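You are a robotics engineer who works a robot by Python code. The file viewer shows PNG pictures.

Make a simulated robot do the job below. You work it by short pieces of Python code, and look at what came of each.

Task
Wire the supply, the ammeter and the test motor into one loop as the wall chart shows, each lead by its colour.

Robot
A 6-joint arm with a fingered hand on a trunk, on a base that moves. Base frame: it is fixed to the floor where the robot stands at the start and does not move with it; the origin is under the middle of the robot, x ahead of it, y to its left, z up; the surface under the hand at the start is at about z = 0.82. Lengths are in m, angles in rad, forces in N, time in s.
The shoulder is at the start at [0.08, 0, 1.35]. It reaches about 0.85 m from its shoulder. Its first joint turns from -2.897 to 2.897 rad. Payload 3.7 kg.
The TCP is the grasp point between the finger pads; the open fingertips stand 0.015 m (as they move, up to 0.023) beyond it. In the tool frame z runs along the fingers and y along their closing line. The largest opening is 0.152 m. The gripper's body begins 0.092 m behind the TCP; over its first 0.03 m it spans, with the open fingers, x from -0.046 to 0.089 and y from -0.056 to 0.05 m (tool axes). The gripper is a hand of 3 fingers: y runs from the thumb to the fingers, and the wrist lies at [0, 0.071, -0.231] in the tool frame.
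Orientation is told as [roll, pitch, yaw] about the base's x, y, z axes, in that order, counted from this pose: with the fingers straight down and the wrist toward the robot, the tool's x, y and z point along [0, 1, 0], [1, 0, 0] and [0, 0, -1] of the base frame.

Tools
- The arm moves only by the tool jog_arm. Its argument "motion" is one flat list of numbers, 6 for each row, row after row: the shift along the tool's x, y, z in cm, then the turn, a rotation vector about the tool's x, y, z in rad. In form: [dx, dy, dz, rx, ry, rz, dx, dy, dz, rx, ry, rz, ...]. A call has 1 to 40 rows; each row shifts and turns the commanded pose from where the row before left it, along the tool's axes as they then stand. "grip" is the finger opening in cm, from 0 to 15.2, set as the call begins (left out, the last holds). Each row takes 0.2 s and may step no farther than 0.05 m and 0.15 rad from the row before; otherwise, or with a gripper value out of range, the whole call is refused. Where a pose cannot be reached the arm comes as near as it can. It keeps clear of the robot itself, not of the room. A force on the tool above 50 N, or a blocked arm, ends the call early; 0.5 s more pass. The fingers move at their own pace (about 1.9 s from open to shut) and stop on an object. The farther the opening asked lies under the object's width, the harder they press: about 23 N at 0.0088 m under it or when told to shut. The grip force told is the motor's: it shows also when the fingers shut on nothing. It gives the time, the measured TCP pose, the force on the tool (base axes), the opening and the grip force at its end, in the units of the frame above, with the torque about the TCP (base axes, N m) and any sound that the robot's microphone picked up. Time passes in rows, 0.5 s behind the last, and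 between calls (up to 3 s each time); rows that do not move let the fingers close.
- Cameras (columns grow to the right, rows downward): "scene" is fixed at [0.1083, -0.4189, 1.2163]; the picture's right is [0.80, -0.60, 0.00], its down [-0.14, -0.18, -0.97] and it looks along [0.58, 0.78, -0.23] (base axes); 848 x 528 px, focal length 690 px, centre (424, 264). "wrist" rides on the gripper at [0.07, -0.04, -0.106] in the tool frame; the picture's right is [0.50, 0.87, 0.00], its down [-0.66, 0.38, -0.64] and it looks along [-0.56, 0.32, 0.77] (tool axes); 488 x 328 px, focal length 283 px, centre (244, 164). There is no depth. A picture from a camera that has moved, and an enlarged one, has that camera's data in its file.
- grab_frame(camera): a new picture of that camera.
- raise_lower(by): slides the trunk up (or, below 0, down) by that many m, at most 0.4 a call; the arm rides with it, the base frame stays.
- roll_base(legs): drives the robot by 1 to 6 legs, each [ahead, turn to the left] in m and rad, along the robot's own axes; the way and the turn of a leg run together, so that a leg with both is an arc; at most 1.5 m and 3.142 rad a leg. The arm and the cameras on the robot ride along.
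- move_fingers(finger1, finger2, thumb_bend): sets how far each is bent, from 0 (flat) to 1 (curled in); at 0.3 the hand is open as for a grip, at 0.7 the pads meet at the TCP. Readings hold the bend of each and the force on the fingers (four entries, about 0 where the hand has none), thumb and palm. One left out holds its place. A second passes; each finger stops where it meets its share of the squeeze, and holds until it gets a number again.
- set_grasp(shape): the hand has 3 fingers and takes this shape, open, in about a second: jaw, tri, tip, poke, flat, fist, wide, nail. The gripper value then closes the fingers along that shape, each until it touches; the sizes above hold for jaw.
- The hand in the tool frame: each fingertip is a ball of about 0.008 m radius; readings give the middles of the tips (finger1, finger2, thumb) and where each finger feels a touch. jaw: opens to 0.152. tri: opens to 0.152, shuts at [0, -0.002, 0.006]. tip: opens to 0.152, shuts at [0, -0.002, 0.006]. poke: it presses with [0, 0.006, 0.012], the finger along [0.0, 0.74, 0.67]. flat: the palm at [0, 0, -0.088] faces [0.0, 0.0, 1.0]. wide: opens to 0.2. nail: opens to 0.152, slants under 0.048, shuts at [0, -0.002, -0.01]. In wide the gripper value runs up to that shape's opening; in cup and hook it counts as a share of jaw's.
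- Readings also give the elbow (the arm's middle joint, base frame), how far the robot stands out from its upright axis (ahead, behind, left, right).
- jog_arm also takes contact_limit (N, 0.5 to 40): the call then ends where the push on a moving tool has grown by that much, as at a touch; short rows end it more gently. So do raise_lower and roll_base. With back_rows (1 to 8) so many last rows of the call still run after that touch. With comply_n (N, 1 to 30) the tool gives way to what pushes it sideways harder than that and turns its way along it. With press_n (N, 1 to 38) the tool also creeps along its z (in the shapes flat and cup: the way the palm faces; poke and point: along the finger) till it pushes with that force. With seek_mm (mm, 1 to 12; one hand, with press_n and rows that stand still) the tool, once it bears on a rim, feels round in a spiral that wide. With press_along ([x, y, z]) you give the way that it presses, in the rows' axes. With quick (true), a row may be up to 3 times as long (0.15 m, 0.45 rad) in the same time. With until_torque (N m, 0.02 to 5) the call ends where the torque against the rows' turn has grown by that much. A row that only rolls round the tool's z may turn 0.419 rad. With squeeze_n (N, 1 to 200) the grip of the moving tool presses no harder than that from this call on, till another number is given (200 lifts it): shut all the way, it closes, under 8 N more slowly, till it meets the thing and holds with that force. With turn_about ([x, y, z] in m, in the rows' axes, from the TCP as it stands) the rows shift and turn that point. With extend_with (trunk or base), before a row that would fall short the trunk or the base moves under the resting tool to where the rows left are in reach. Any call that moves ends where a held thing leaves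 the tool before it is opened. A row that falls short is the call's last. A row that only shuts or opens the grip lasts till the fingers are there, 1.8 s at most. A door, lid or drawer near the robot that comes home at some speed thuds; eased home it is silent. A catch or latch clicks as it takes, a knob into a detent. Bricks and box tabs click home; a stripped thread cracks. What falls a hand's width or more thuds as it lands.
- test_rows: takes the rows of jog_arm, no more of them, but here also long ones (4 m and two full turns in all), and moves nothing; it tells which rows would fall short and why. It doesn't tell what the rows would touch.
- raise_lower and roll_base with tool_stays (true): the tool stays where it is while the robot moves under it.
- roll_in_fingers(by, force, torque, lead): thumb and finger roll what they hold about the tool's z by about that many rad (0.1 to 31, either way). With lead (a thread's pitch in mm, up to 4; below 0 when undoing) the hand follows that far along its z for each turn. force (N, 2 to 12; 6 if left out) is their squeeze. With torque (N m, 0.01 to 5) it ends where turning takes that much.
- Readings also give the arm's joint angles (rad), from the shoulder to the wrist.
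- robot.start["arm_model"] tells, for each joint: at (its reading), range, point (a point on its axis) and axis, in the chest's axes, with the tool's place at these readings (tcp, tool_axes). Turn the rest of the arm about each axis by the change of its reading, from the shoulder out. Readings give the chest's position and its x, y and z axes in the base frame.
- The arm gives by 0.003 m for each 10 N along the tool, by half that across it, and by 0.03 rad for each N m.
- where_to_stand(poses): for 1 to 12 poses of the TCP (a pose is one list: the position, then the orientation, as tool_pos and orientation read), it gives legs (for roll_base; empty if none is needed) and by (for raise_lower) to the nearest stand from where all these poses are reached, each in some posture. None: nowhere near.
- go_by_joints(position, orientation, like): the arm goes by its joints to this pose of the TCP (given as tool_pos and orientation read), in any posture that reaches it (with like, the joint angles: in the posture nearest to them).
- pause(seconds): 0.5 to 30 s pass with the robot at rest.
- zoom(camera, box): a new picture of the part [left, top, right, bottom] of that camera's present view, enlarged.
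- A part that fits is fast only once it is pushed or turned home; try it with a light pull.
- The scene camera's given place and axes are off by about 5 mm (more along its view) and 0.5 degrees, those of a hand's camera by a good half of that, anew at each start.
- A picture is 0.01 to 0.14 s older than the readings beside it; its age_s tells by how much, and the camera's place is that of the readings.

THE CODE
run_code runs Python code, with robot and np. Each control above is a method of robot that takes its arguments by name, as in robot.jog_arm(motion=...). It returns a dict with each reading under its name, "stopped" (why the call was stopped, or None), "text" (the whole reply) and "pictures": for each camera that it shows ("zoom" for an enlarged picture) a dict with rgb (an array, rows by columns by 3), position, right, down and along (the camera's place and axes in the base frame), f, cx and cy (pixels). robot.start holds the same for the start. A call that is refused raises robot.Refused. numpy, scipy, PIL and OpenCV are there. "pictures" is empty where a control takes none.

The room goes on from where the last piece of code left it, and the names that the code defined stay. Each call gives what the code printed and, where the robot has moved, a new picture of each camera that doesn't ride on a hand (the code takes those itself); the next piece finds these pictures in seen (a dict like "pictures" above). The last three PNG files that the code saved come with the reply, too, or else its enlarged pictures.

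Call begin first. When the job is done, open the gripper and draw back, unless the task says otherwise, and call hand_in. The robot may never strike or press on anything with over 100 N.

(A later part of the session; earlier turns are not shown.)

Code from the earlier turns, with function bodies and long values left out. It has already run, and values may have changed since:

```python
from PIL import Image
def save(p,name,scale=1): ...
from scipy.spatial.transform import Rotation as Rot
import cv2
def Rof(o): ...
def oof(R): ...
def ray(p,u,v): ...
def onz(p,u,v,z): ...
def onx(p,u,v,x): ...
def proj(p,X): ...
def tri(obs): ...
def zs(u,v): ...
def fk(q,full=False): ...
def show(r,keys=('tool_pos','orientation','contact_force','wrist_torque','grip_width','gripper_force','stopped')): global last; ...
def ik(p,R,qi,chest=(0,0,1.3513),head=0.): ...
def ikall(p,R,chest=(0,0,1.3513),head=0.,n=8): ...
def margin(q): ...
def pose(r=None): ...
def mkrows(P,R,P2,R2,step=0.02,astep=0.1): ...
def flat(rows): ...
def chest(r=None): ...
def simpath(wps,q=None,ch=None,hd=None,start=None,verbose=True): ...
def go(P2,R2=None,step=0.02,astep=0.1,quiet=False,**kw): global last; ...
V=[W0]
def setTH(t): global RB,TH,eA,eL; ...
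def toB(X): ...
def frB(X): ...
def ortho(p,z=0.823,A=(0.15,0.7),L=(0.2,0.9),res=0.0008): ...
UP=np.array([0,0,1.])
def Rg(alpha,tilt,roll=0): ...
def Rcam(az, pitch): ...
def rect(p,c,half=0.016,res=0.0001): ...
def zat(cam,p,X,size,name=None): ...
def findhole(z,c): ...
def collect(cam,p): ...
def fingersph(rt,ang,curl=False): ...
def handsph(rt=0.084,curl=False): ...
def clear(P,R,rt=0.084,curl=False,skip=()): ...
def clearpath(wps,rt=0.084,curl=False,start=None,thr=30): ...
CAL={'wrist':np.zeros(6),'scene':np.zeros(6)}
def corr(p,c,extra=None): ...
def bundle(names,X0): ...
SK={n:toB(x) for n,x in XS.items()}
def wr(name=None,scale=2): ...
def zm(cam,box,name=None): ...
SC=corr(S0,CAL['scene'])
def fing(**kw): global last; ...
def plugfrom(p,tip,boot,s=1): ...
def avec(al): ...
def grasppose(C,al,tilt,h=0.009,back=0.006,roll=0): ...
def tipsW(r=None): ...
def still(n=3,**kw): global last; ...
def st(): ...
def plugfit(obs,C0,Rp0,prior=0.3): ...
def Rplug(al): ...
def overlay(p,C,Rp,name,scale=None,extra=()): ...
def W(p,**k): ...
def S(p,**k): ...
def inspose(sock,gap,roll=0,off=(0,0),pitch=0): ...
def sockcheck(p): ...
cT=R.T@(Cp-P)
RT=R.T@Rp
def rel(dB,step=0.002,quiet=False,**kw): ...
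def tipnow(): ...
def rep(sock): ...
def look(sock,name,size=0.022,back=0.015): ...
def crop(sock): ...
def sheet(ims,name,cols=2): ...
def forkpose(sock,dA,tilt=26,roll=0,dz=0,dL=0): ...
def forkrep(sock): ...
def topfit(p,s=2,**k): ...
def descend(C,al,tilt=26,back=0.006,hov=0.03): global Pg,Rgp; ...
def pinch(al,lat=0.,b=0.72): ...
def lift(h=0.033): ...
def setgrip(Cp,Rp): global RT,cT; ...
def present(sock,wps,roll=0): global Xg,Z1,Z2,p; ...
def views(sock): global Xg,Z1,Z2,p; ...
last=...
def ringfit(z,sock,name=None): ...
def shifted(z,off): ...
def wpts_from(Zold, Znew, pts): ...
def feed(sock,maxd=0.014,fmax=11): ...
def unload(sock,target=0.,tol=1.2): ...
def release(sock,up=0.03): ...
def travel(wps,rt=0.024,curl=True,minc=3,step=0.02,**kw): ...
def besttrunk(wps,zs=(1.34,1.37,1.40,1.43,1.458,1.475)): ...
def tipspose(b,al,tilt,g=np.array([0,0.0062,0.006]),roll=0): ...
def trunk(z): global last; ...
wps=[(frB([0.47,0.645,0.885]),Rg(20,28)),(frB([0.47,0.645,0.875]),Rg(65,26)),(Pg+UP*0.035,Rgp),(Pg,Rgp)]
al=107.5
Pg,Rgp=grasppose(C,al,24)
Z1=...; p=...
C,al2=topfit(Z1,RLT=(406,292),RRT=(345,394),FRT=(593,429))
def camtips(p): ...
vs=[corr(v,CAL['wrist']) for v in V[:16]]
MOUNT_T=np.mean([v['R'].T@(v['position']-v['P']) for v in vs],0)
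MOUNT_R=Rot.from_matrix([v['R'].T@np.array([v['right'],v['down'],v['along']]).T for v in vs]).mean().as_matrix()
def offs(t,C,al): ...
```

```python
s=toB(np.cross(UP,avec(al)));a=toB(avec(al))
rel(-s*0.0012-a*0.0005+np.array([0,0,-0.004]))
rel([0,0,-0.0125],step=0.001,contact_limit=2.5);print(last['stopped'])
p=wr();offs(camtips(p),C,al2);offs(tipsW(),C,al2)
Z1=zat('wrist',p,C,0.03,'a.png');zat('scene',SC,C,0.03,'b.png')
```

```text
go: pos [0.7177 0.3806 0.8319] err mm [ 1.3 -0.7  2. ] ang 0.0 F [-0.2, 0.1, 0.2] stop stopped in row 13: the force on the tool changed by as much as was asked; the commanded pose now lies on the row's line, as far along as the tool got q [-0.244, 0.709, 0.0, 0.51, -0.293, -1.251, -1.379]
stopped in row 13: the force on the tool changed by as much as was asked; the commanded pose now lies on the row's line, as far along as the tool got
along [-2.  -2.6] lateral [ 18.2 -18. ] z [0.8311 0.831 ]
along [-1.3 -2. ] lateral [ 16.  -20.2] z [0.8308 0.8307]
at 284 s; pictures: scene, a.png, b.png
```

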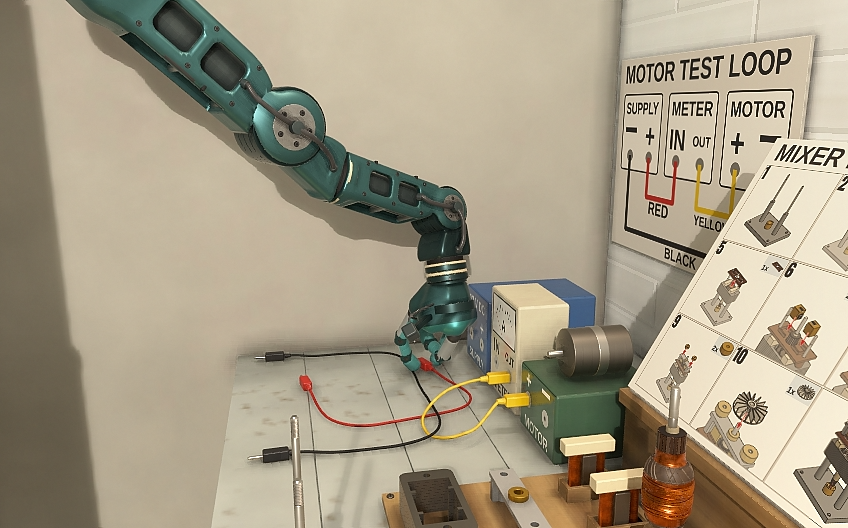

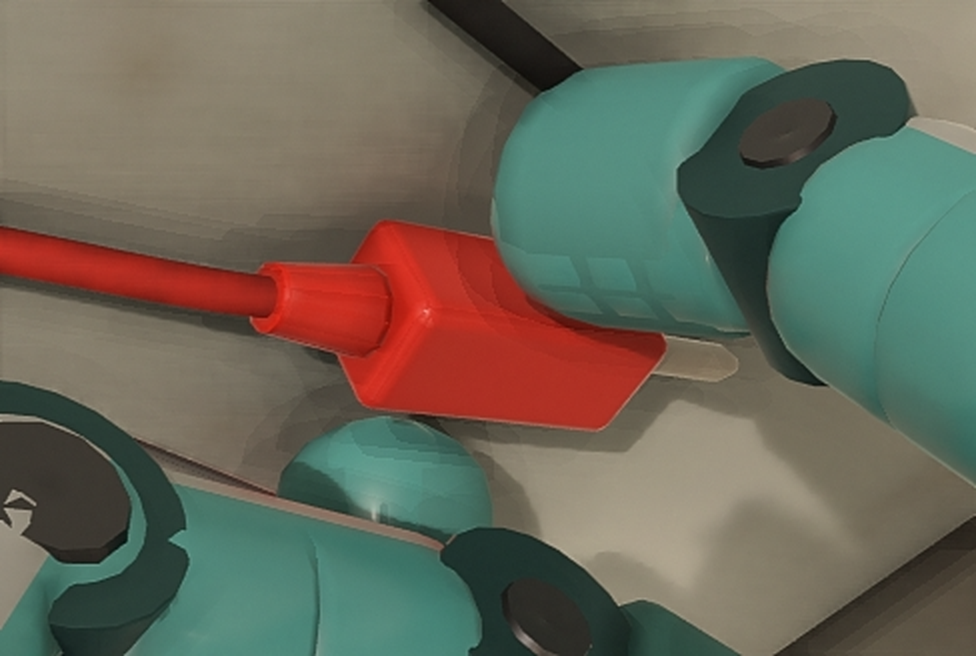

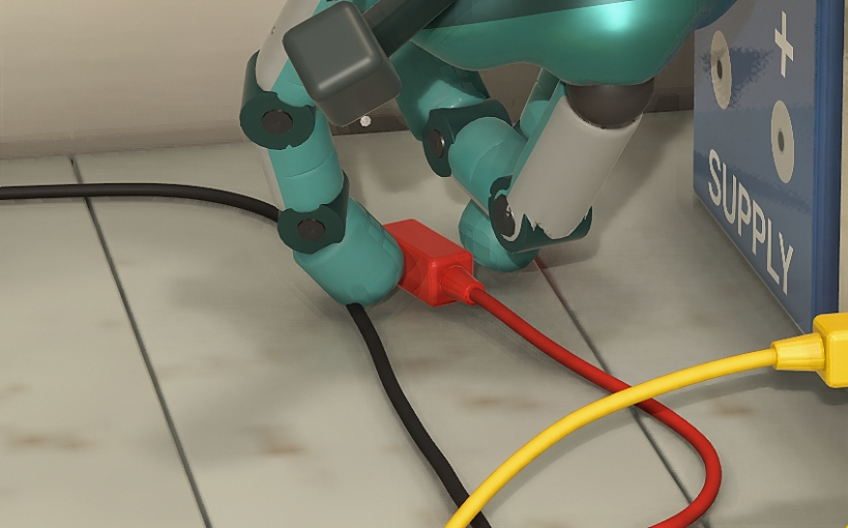

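```python
rel(-a*0.0015+np.array([0,0,0.0013]))
fing(finger1=0.655,finger2=0.655);fing(finger1=0.73,finger2=0.73)
lift(0.035)
P,R=pose();Xg=P+R@cT
p=wr();Z1=zat('wrist',p,Xg,0.03,'a.png');Z2=zat('scene',SC,Xg,0.04,'b.png')
```

```text
bend [0.65, 0.65, 1.0] tips [[0.0152, 0.0096, 0.0066], [-0.015, 0.008, 0.0073], [-0.0008, 0.0296, -0.0398]] ff [0.1, 0.0, 0.0, 0.0, 0.0, 0.1] F [0.4, -1.1, -0.9] w 0.0374
bend [0.67, 0.67, 1.0] tips [[0.0117, 0.0073, 0.0071], [-0.0125, 0.0068, 0.006], [-0.0008, 0.0296, -0.0398]] ff [10.0, 8.4, 0.0, 0.0, 0.0, 0.0] F [0.2, 0.5, 2.8] w 0.0384
go: pos [0.7166 0.3775 0.8418] err mm [-1.6 -1.  -0.9] ang 0.002 F [-0.7, -0.2, -0.7] stop None q [-0.241, 0.667, 0.0, 0.632, -0.286, -1.328, -1.405]
tips [[0.0133, 0.0066, 0.0072], [-0.0125, 0.0068, 0.006]] ff [8.0, 8.0, 0.0] F [-0.7, -0.2, -0.7] touch [[0.0073, 0.0071, 0.0067], [-0.0057, 0.0066, 0.0068], None]
go: pos [0.7185 0.3797 0.8714] err mm [0.3 1.2 1.7] ang 0.002 F [0.1, -0.4, -0.4] stop None q [-0.243, 0.621, 0.0, 0.833, -0.279, -1.478, -1.447]
tips [[0.0133, 0.0066, 0.0072], [-0.0125, 0.0068, 0.006]] ff [8.0, 8.0, 0.0] F [0.1, -0.4, -0.4] touch [[0.0063, 0.0069, 0.0074], [-0.0059, 0.0066, 0.0071], None]
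at 289 s; pictures: scene, a.png, b.png
```

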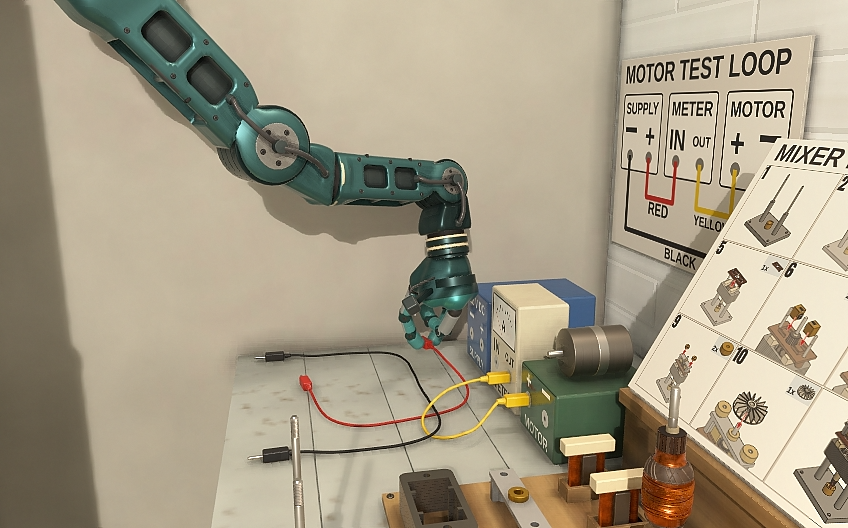

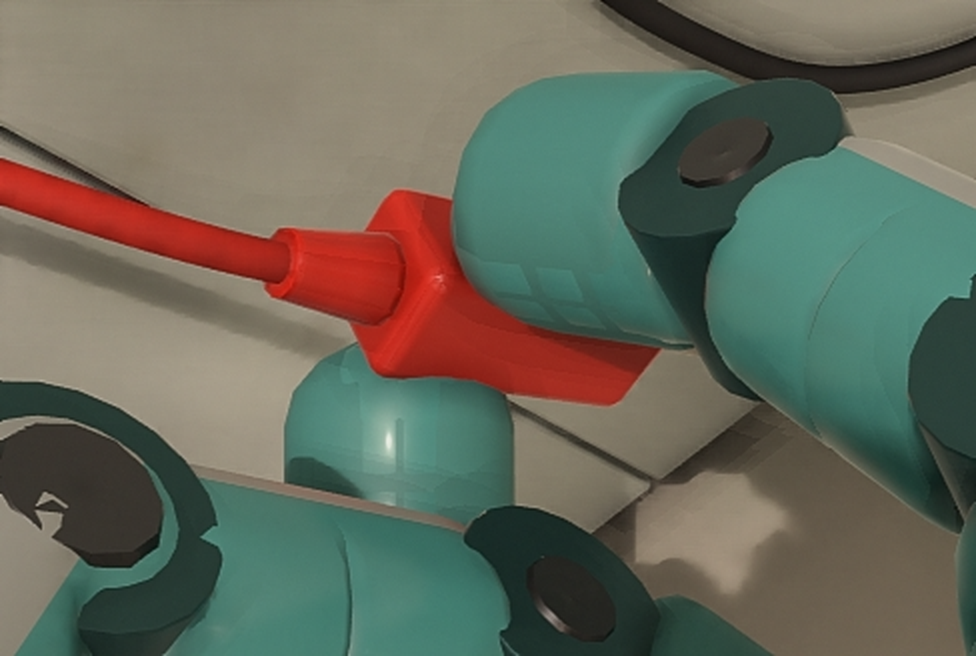

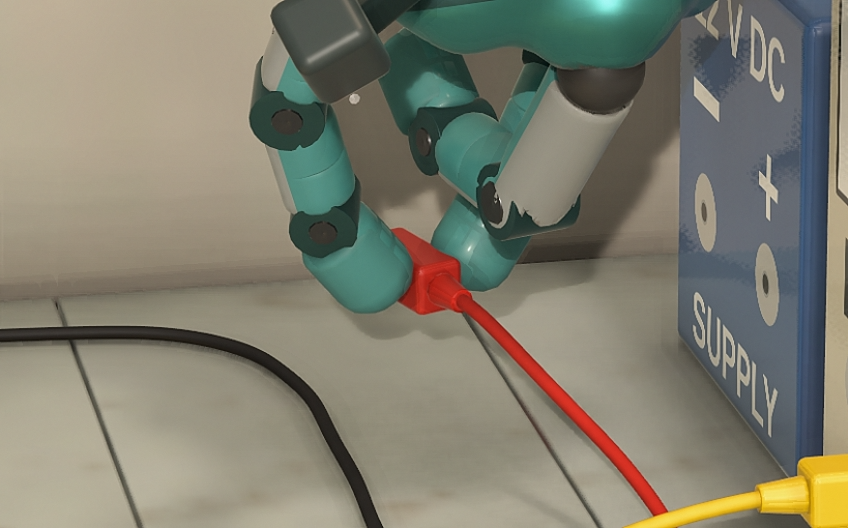

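```python
Cp,Rp=plugfit(W(Z1,boot=(283,262),RLT=(440,277),RRT=(376,375),FRT=(614,406),RLB=(395,189))+S(Z2,boot=(464,301),RLB=(420,315),RRT=(459,260),FRT=(404,226)),Xg,Rplug(al))
setgrip(Cp,Rp)
sock='IN'
pre=[(frB([0.47,0.635,0.872]),Rg(60,25)),(frB([0.47,0.59,0.872]),Rg(15,25))]
besttrunk(pre+[inspose(sock,0.012),inspose(sock,-0.02)],zs=(1.43,1.445,1.458))
```

```text
res mm {'bootw': [0.1, -0.2], 'RLTw': [0.3, -0.2], 'RRTw': [0.1, -0.3], 'FRTw': [0.4, 0.1], 'RLBw': [-0.1, -0.2], 'boots': [-0.2, -0.2], 'RLBs': [0.6, -0.4], 'RRTs': [0.7, 0.3], 'FRTs': [0.0, 0.1]}
centre [0.4856 0.663  0.8636] tip [0.4756 0.6945 0.8639] yaw 107.5 pitch 0.6 roll -1.4
cT [0.0006 0.0117 0.0138] axisT [0.004  0.9175 0.3977]
1.43 start 0.0 err 0.0 margin 0.08
1.445 start 0.0 err 0.0 margin 0.14
1.458 start 0.0 err 0.0 margin 0.2
at 289 s; pictures: none, as the robot has not moved
```

```python
trunk(1.445)
present(sock,pre)
off=ringfit(Z1,sock,'c.png');Z1c=shifted(Z1,off)
```

```text
trunk [0.1542, 0.3937, 1.4435] [0.7189, 0.3798, 0.8711] None
  q [-0.26  0.43  0.    1.13 -0.16 -1.77 -0.66] err 0.0 margin 0.24 jump 0.14
  q [-0.22  0.35  0.    1.26  0.03 -1.87  0.11] err 0.0 margin 0.13 jump 0.14
  q [-0.11  0.44  0.    1.12  0.09 -1.84  0.27] err 0.0 margin 0.13 jump 0.14
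  q [-0.09  0.56  0.    0.92  0.09 -1.76  0.25] err 0.0 margin 0.13 jump 0.21
  clear {'supply': (11, 'f1_2'), 'meter': (10, 'f2_2')}
go: pos [0.6941 0.3771 0.8697] err mm [-0.1 -0.  -2.3] ang 0.007 F [-0.1, 0.1, -0.7] stop None q [-0.255, 0.438, 0.0, 1.108, -0.162, -1.759, -0.658]
tips [[0.0133, 0.0066, 0.0072], [-0.0125, 0.0068, 0.006]] ff [8.0, 8.1, 0.0] F [-0.1, 0.1, -0.7] touch [[0.0074, 0.0074, 0.0074], [-0.0058, 0.0067, 0.0069], None]
go: pos [0.6749 0.3367 0.8726] err mm [-0.3  0.4  0.6] ang 0.008 F [-0.4, 0.6, -1.0] stop None q [-0.213, 0.344, 0.0, 1.272, 0.031, -1.871, 0.11]
tips [[0.0133, 0.0066, 0.0072], [-0.0125, 0.0068, 0.006]] ff [8.0, 8.0, 0.1] F [-0.4, 0.6, -1.0] touch [[0.0067, 0.0072, 0.0077], [-0.0063, 0.0071, 0.0067], None]
go: pos [0.6915 0.2866 0.8761] err mm [1.5 0.4 1.1] ang 0.003 F [-0.8, 0.2, 0.1] stop None q [-0.11, 0.447, 0.0, 1.119, 0.093, -1.838, 0.272]
tips [[0.0133, 0.0066, 0.0072], [-0.0125, 0.0068, 0.006]] ff [8.0, 8.0, 0.0] F [-0.8, 0.2, 0.1] touch [[0.0078, 0.007, 0.007], [-0.0053, 0.0061, 0.0077], None]
M- seen - map (mm) [ 0.   -0.    0.17]
S+ seen - map (mm) [-0.   -1.25  0.23]
pred W {'boot': (188, 269), 'RLT': (353, 284), 'RRT': (283, 387), 'FRT': (531, 426), 'RLB': (301, 195)}
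pred S {'boot': (253, 276), 'tip': (500, 258), 'RLT': (292, 240), 'RRB': (304, 306), 'FRB': (429, 296)} sock [546.5231 260.8726]
ring seen - map mm [0.  1.2 1.8]
at 299 s; pictures: scene, a.png, b.png, c.png
```

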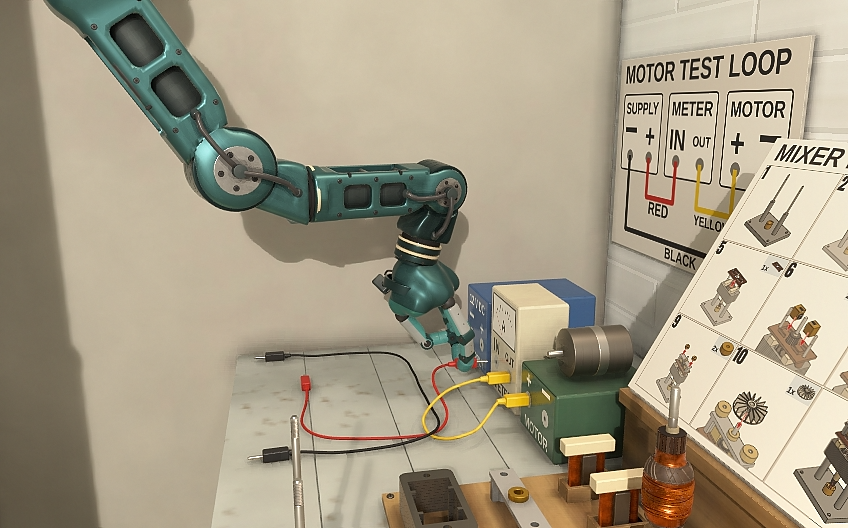

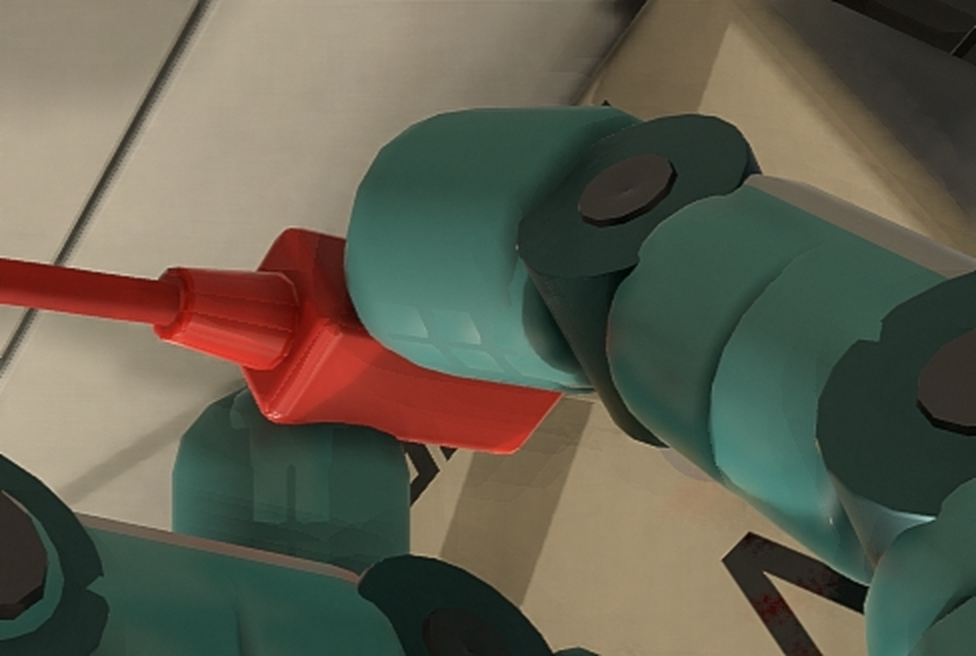

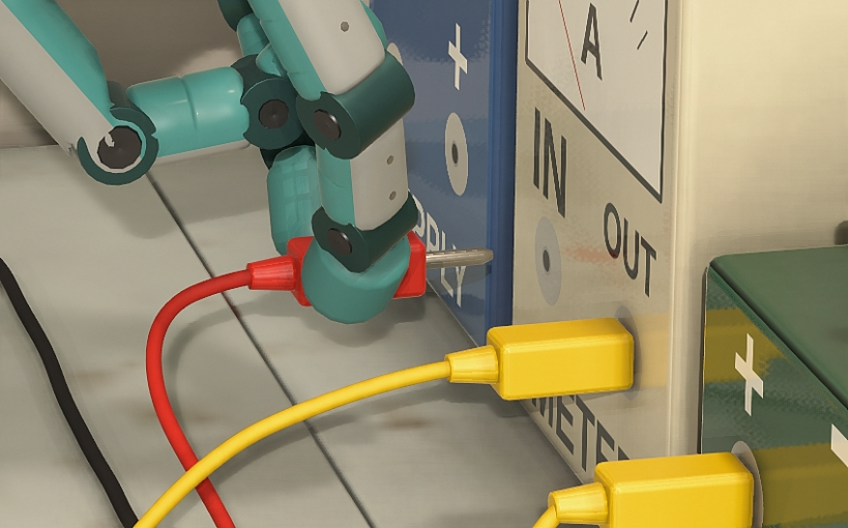

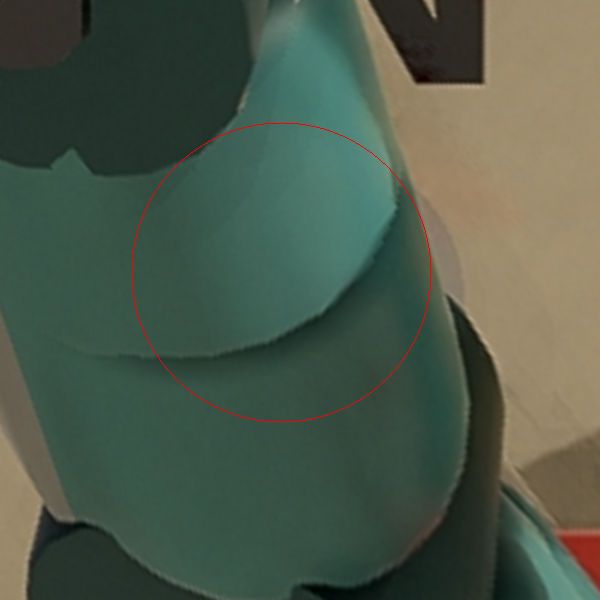

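```python
off=frB([0,-0.001,0.0002]);Z1c=shifted(Z1,off)
WP=W(Z1c,boot=(171,302),RLT=(333,321),RRT=(268,420),FRT=(517,456),RLB=(291,226));Zold=Z1c
Cp,Rp=plugfit(WP+S(Z2,boot=(250,276),tip=(493,255),RLT=(288,240),RRB=(302,306),FRB=(425,295),FRT=(425,244)),Xg,pose()[1]@RT)
setgrip(Cp,Rp);rep(sock)
go(*inspose(sock,0.004),step=0.003,contact_limit=4);still(2);rep(sock)
views(sock);Image.fromarray(cv2.resize(rect(Z1,SK[sock]+[0.0004,0,0],0.02)[0],None,fx=1.5,fy=1.5)).save('c.png')
```

```text
res mm {'bootw': [-0.3, 0.0], 'RLTw': [-0.1, -0.2], 'RRTw': [-0.4, -0.2], 'FRTw': [-0.0, -0.4], 'RLBw': [-0.7, -0.1], 'boots': [-0.0, -0.2], 'tips': [0.8, -0.3], 'RLTs': [0.1, -0.4], 'RRBs': [-0.2, -0.4], 'FRBs': [0.2, -0.4], 'FRTs': [0.4, 0.4]}
centre [0.5209 0.5513 0.8693] tip [0.5539 0.5518 0.8695] yaw 1.0 pitch 0.4 roll 1.0
cT [-0.0006  0.0112  0.0122] axisT [0.0192 0.9195 0.3926]
tip-sock mm [-11.8   0.3   2.5] F_B [-0.8 -0.2  0.1] ff [8.0, 8.0] tips [[0.0133, 0.0066, 0.0072], [-0.0125, 0.0068, 0.006]] stop None []
go: pos [0.6971 0.2831 0.8743] err mm [-1.8 -0.8  0.4] ang 0.005 F [-0.2, -0.6, 0.4] stop None q [-0.113, 0.492, 0.0, 1.033, 0.086, -1.812, 0.293]
tip-sock mm [-5.5 -1.6  0.2] F_B [-0.3  0.2  0.2] ff [8.0, 8.1] tips [[0.0133, 0.0066, 0.0072], [-0.0125, 0.0068, 0.006]] stop None []
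M- seen - map (mm) [0.   0.45 0.81]
S+ seen - map (mm) [-0.   -0.55  0.79]
pred W {'boot': (182, 277), 'RLT': (346, 292), 'RRT': (279, 391), 'FRT': (533, 425), 'RLB': (298, 199)}
pred S {'boot': (253, 275), 'tip': (501, 258), 'RLT': (292, 239), 'RRB': (304, 305), 'FRB': (429, 296)} sock [521.6231 254.6726]
at 301 s; pictures: scene, a.png, b.png, c.png
```

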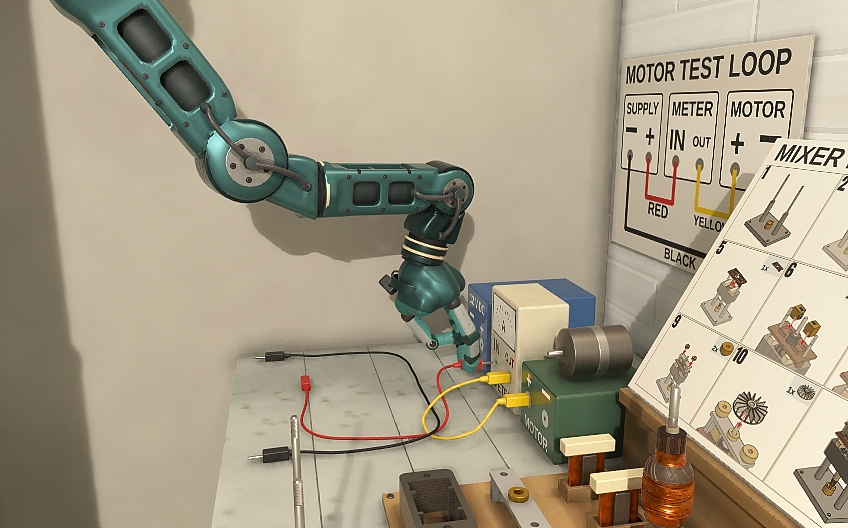

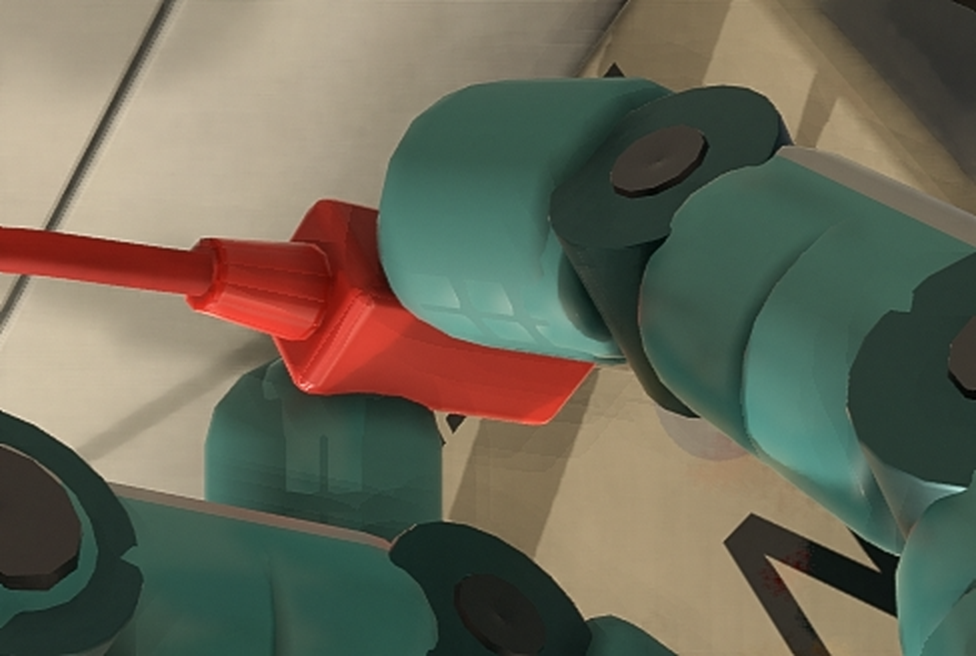

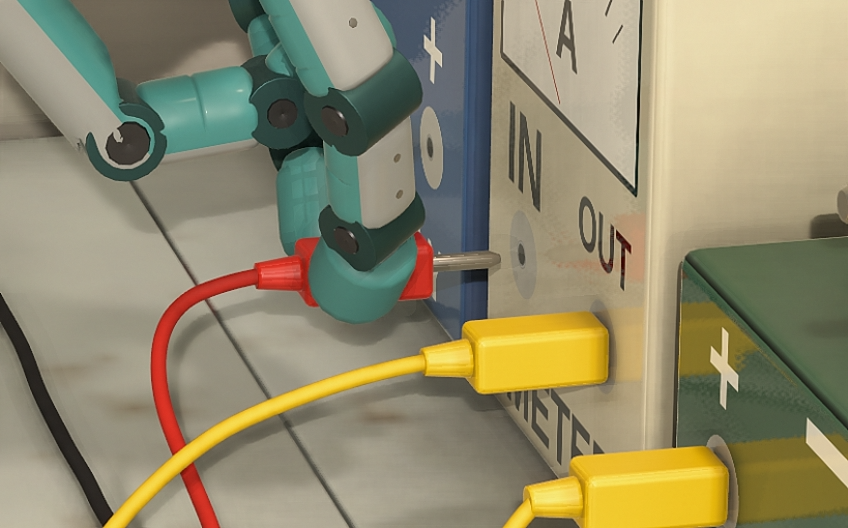

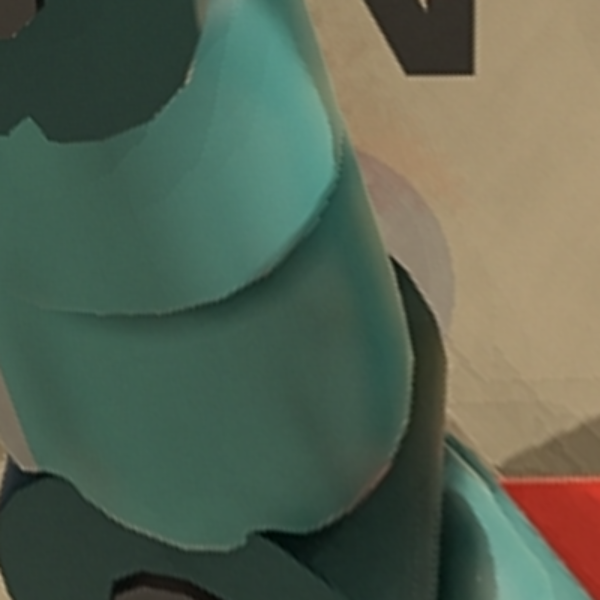

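```python
off=frB([0,-0.0003,0.0008]);Z1c=shifted(Z1,off)
Cp,Rp=plugfit(wpts_from(Zold,Z1c,WP)+S(Z2,boot=(258,277),tip=(501,259),RLT=(296,240),RRB=(310,308),FRB=(433,297),FRT=(433,247)),Xg,pose()[1]@RT)
setgrip(Cp,Rp);rep(sock)
ims=feed(sock,maxd=0.020)
```

```text
res mm {'bootw': [-0.2, 0.1], 'RLTw': [-0.1, -0.1], 'RRTw': [-0.4, -0.2], 'FRTw': [0.1, -0.4], 'RLBw': [-0.6, -0.1], 'boots': [-0.1, -0.2], 'tips': [0.8, -0.4], 'RLTs': [0.1, -0.0], 'RRBs': [-0.3, -0.5], 'FRBs': [0.1, -0.2], 'FRTs': [0.4, 0.4]}
centre [0.5286 0.5511 0.8668] tip [0.5616 0.5511 0.8668] yaw 0.1 pitch 0.1 roll 0.8
cT [0.0005 0.0122 0.0133] axisT [0.023  0.9219 0.3868]
tip-sock mm [-4.2 -0.4 -0.2] F_B [-0.3  0.2  0.2] ff [8.0, 8.1] tips [[0.0133, 0.0066, 0.0072], [-0.0125, 0.0068, 0.006]] stop None []
tip-sock mm [ 2.9 -0.5 -0.8] F_B [-0.  -0.1 -0.2] ff [8.1, 8.1] tips [[0.0133, 0.0066, 0.0072], [-0.0125, 0.0068, 0.006]] stop None []
tip-sock mm [ 5.7 -0.3 -2.4] F_B [ 0.2  0.3 -0.2] ff [8.2, 8.0] tips [[0.0133, 0.0066, 0.0072], [-0.0125, 0.0068, 0.006]] stop None []
tip-sock mm [ 7.4  0.3 -0.8] F_B [-2.   0.2  0.2] ff [9.1, 8.7] tips [[0.0115, 0.0073, 0.0073], [-0.0125, 0.0068, 0.006]] stop None []
tip-sock mm [ 9.4  1.2 -1.2] F_B [-4.4  0.5  0.4] ff [9.9, 9.1] tips [[0.0115, 0.0073, 0.0073], [-0.0125, 0.0068, 0.006]] stop None []
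tip-sock mm [13.   0.  -0.4] F_B [-3.6  0.3  0.4] ff [9.6, 9.3] tips [[0.0115, 0.0073, 0.0073], [-0.0125, 0.0068, 0.006]] stop None []
tip-sock mm [14.1  0.2 -1.8] F_B [-5.5  0.8  0.8] ff [10.5, 9.6] tips [[0.0115, 0.0073, 0.0073], [-0.0125, 0.0068, 0.006]] stop None []
tip-sock mm [15.1  0.8 -2.2] F_B [-8.   0.7  1. ] ff [11.6, 10.5] tips [[0.0115, 0.0073, 0.0073], [-0.0125, 0.0068, 0.006]] stop None []
tip-sock mm [17.   0.7 -2.4] F_B [-10.9   0.8   1.5] ff [12.7, 11.7] tips [[0.0115, 0.0073, 0.0073], [-0.0125, 0.0068, 0.006]] stop None []
at 316 s; pictures: scene, a.png
```

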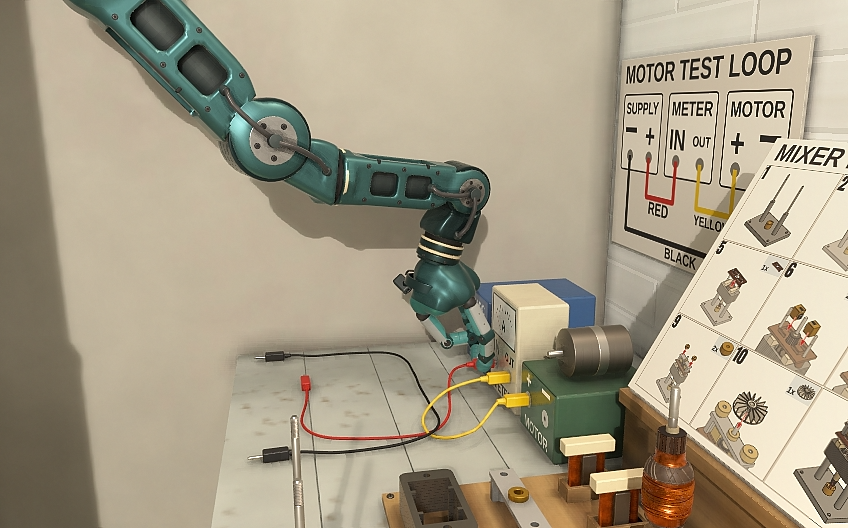

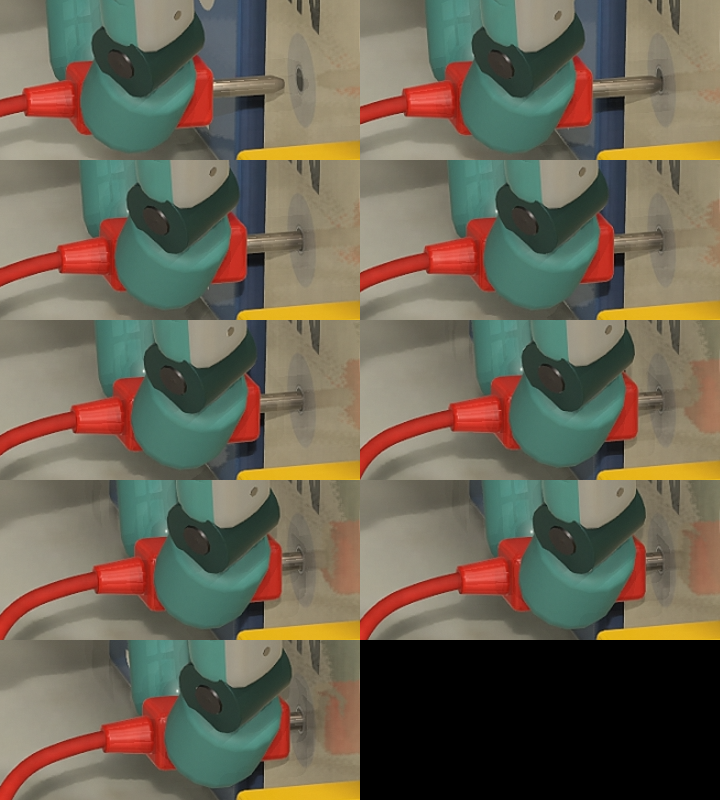

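```python
def seat(sock,n=5):
    ims=[];prev=toB(last['mean force'])[0];snap=None
    for i in range(n):
        rel([0.002,0,0.00015],step=0.001);still(3);rep(sock);ims.append(crop(sock));F=toB(last['mean force'])[0]
        if snap is None and F>prev+1.2: snap=i
        prev=F
        if F<-16 or (snap is not None and i>snap): break
    sheet(ims,'a.png')
seat(sock)
```

```text
tip-sock mm [17.4  0.6 -2.6] F_B [-12.    1.    1.6] ff [13.2, 12.0] tips [[0.0115, 0.0073, 0.0073], [-0.0125, 0.0068, 0.006]] stop None []
tip-sock mm [20.8  1.1 -1.6] F_B [-10.1   1.1   1.7] ff [12.8, 11.8] tips [[0.0115, 0.0073, 0.0073], [-0.0125, 0.0068, 0.006]] stop None []
tip-sock mm [21.1  1.3 -1.4] F_B [-12.1   1.2   0.6] ff [13.5, 12.2] tips [[0.0115, 0.0073, 0.0073], [-0.0125, 0.0068, 0.006]] stop None []
at 321 s; pictures: scene, a.png
```

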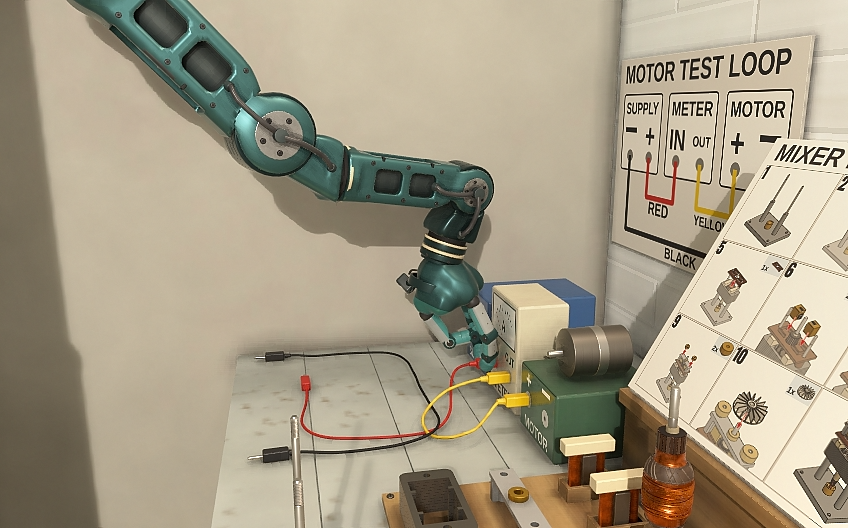

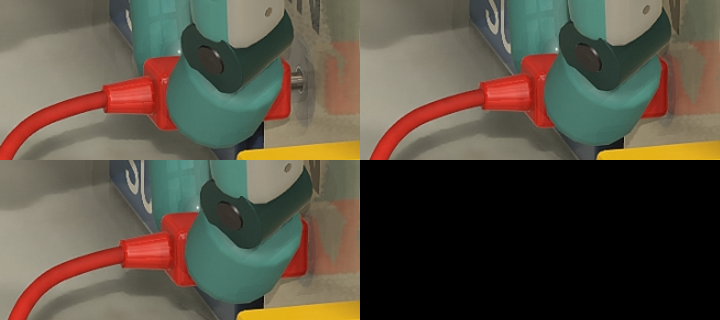

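```python
unload(sock);i0=crop(sock);unload(sock,3.0,0.8);i1=crop(sock);unload(sock);release(sock);sheet([i0,i1,crop(sock)],'c.png')
C0=onz(SC,306,383,0.828);print(toB(C0))
trunk(1.47)
fing(finger1=0.55,finger2=0.55)
Pg,Rgp=grasppose(C0,80,26)
if travel([(frB([0.46,0.56,0.90]),Rg(10,28)),(frB([0.37,0.59,0.885]),Rg(50,26)),(Pg+UP*0.04,Rgp)],0.037):
    p=wr();Z1=zat('wrist',p,C0,0.035,'a.png');Z2=zat('scene',SC,C0,0.04,'b.png')
```

```text
tip-sock mm [20.7  0.4 -0.9] F_B [-1.2  1.8 -0.3] ff [10.0, 8.1] tips [[0.0132, 0.0078, 0.0074], [-0.0125, 0.0068, 0.006]] stop None []
tip-sock mm [20.1  0.4 -0.8] F_B [3.1 1.4 0.1] ff [8.4, 7.1] tips [[0.0142, 0.0075, 0.0077], [-0.0125, 0.0068, 0.006]] stop None []
tip-sock mm [18.8  1.2 -2.2] F_B [1.  0.6 1.6] ff [8.5, 7.5] tips [[0.0142, 0.0075, 0.0077], [-0.0125, 0.0068, 0.006]] stop None []
bend [0.61, 0.62, 1.0] tips [[0.0209, 0.012, 0.007], [-0.0215, 0.0119, 0.0062], [0.0003, 0.0283, -0.0411]] ff [0.0, 0.0, 0.1, 0.0, 0.0, 0.1] F [0.1, 0.5, 0.7] w 0.0396
[0.3011 0.6224 0.828 ]
trunk [0.154, 0.3937, 1.4699] [0.7031, 0.2791, 0.9035] None
bend [0.55, 0.55, 1.0] tips [[0.0308, 0.0179, 0.0062], [-0.0326, 0.019, 0.0061], [0.0007, 0.0302, -0.0407]] ff [0.0, 0.1, 0.1, 0.0, 0.1, 0.0] F [0.4, 0.0, 0.0] w 0.0417
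  q [-0.17  0.25  0.    1.42  0.03 -1.87  0.15] err 0.0 margin 0.14 jump 0.24
  q [-0.26  0.06  0.    1.61 -0.11 -1.89 -0.49] err 0.0 margin 0.11 jump 0.24
  q [-0.37 -0.07  0.    1.71 -0.19 -1.8  -0.91] err 0.0 margin 0.11 jump 0.24
  clear {'supply': (19, 'f1_5'), 'meter': (17, 'f1_5')}
go: pos [0.6541 0.3153 0.9003] err mm [0.6 2.  0.3] ang 0.006 F [0.0, -0.2, -0.9] stop None q [-0.169, 0.25, 0.0, 1.407, 0.028, -1.864, 0.155]
go: pos [0.5847 0.3785 0.8865] err mm [ 0.1 -0.   1.5] ang 0.006 F [-0.5, 0.4, 0.1] stop None q [-0.253, 0.061, 0.0, 1.609, -0.11, -1.887, -0.494]
go: pos [0.5254 0.4212 0.8716] err mm [-1.3 -2.7 -1.2] ang 0.012 F [0.0, -0.5, 0.6] stop None q [-0.363, -0.065, 0.0, 1.7, -0.199, -1.791, -0.922]
at 338 s; pictures: scene, c.png, a.png, b.png
```

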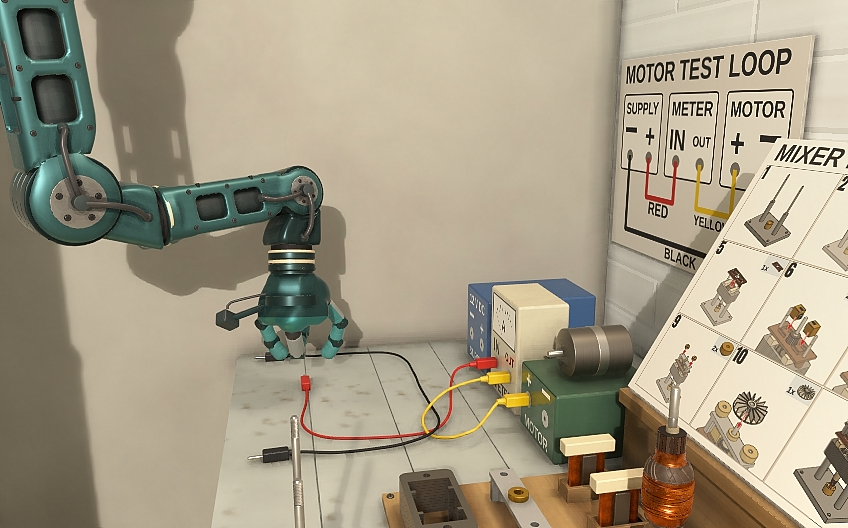

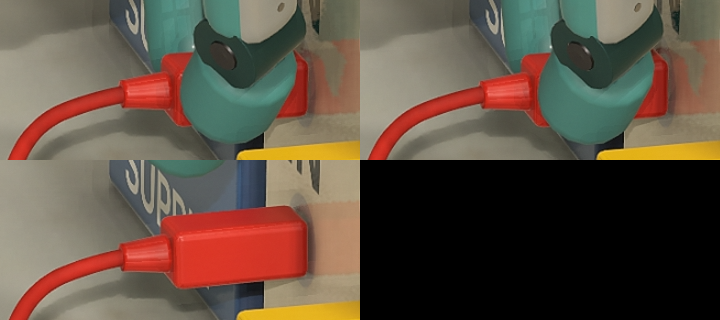

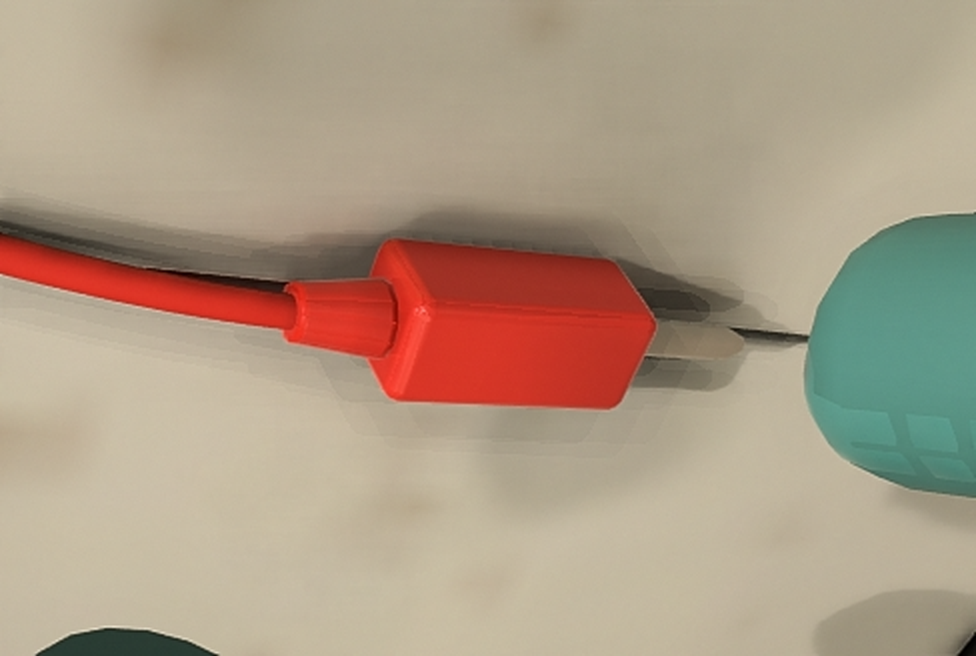

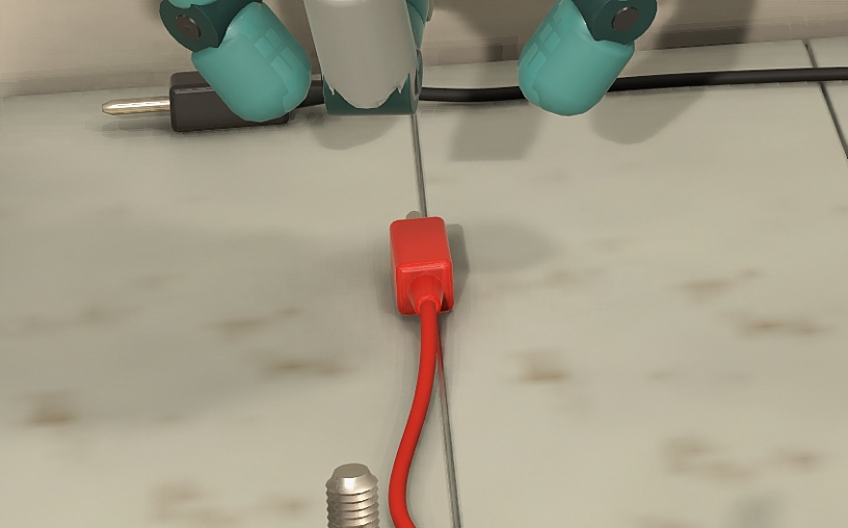

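```python
C1,al1=plugfrom(Z1,(746,344),(291,312),2)
C,al=topfit(Z1,RLT=(421,311),RRT=(391,402),FRT=(618,409),FLT=(656,325))
al=(al+al1)/2
if descend(C,al,25):
    p=wr();offs(camtips(p),C,al);Z1=zat('wrist',p,C,0.03,'a.png');zat('scene',SC,C,0.03,'b.png')
```

```text
tip [0.3002 0.6576 0.828 ] boot [0.3013 0.5995 0.828 ] len 0.058 centre [0.3008 0.6245 0.828 ] alpha 91.1
top centre [0.3012 0.6246] alpha 92.1 res mm 0.5
  q [-0.37 -0.03  0.    1.63 -0.23 -1.72 -1.11] err 0.0 margin 0.25 jump 0.09
  q [-0.37 -0.02  0.    1.55 -0.23 -1.66 -1.09] err 0.0 margin 0.25 jump 0.09
  q [-0.37 -0.01  0.    1.5  -0.23 -1.61 -1.08] err 0.0 margin 0.25 jump 0.09
  clear {'table': (5, 'f1_6')}
bend [0.62, 0.62, 1.0] tips [[0.0196, 0.0123, 0.0056], [-0.0213, 0.0126, 0.0057], [0.0007, 0.0302, -0.0407]] ff [0.0, 0.1, 0.0, 0.0, 0.0, 0.0] F [0.1, 0.9, 0.8] w 0.0388
go: pos [0.5306 0.4254 0.8618] err mm [ 0.1  1.  -1.2] ang 0.005 F [0.2, -0.1, 0.8] stop None q [-0.368, -0.024, 0.0, 1.623, -0.232, -1.726, -1.098]
go: pos [0.5301 0.4246 0.845 ] err mm [-0.4  0.2 -0. ] ang 0.008 F [-0.1, 0.4, 0.1] stop None q [-0.363, -0.024, 0.0, 1.56, -0.23, -1.649, -1.093]
go: pos [0.5307 0.4243 0.8323] err mm [ 0.2 -0.1  4.3] ang 0.006 F [0.1, -0.5, 0.1] stop stopped in row 17: the force on the tool changed by as much as was asked; the commanded pose now lies on the row's line, as far along as the tool got q [-0.368, -0.012, 0.0, 1.494, -0.236, -1.604, -1.077]
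tips [[0.2819 0.6216 0.8323]
 [0.3216 0.6226 0.8328]] along mm -2.5 lateral mm -0.5
along [-1.3 -1.4] lateral [ 20.4 -19.4] z [0.8324 0.8328]
at 345 s; pictures: scene, a.png, b.png
```

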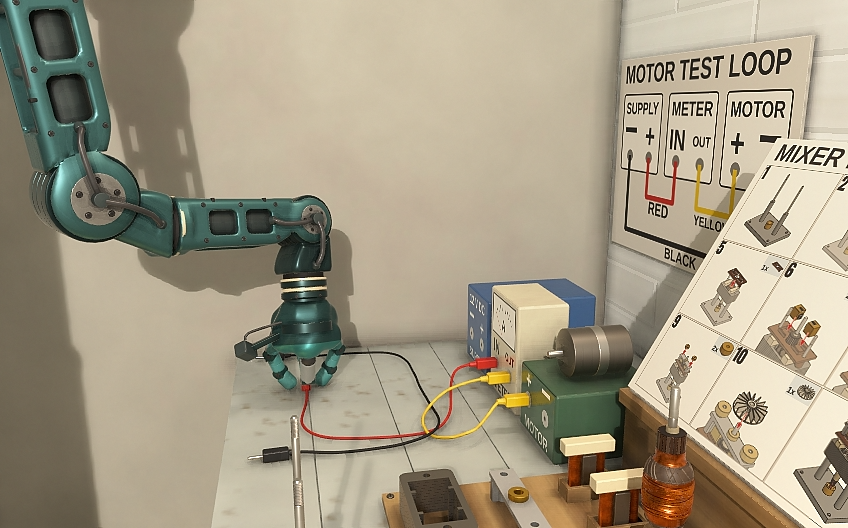

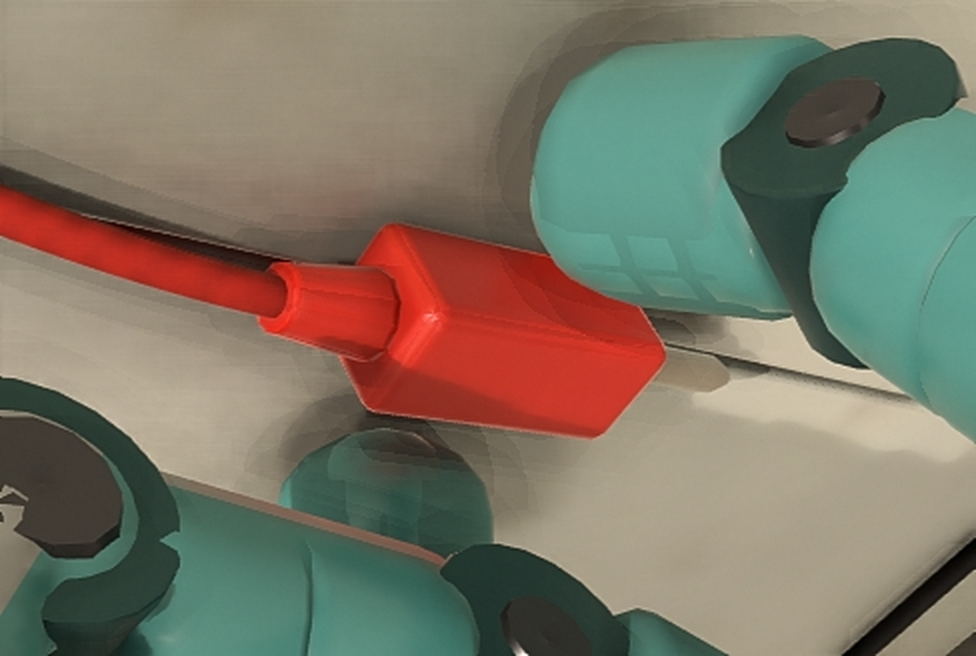

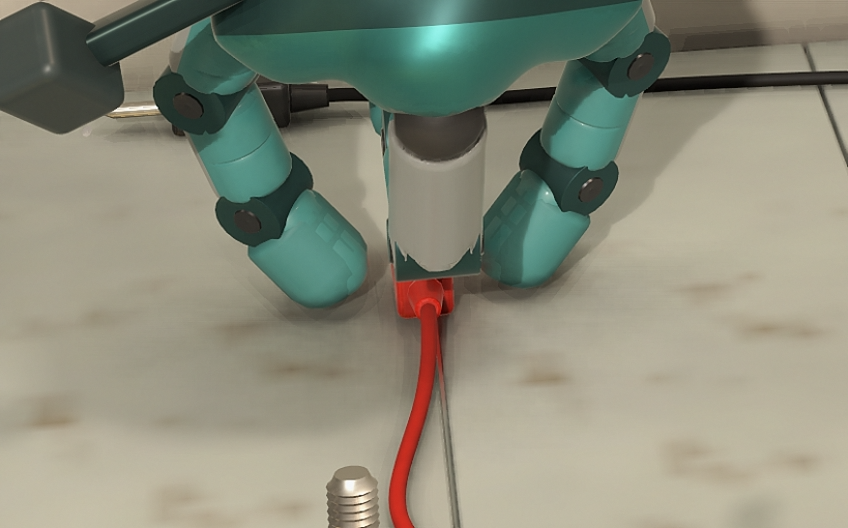

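```python
for i in range(4):
    rel([0,0,-0.001],step=0.001);still(3);print(tipsW()[:2,2],last['mean force'],last['finger forces'][:3],last.get('touch'))
    if last['mean force'][2]>1.5: break
```

```text
[0.8312 0.832 ] [-0.43, 0.35, 2.85] [1.1, 0.0, 0.1] [[0.0212, 0.0063, 0.0157], None, None]
at 346 s; pictures: scene
```

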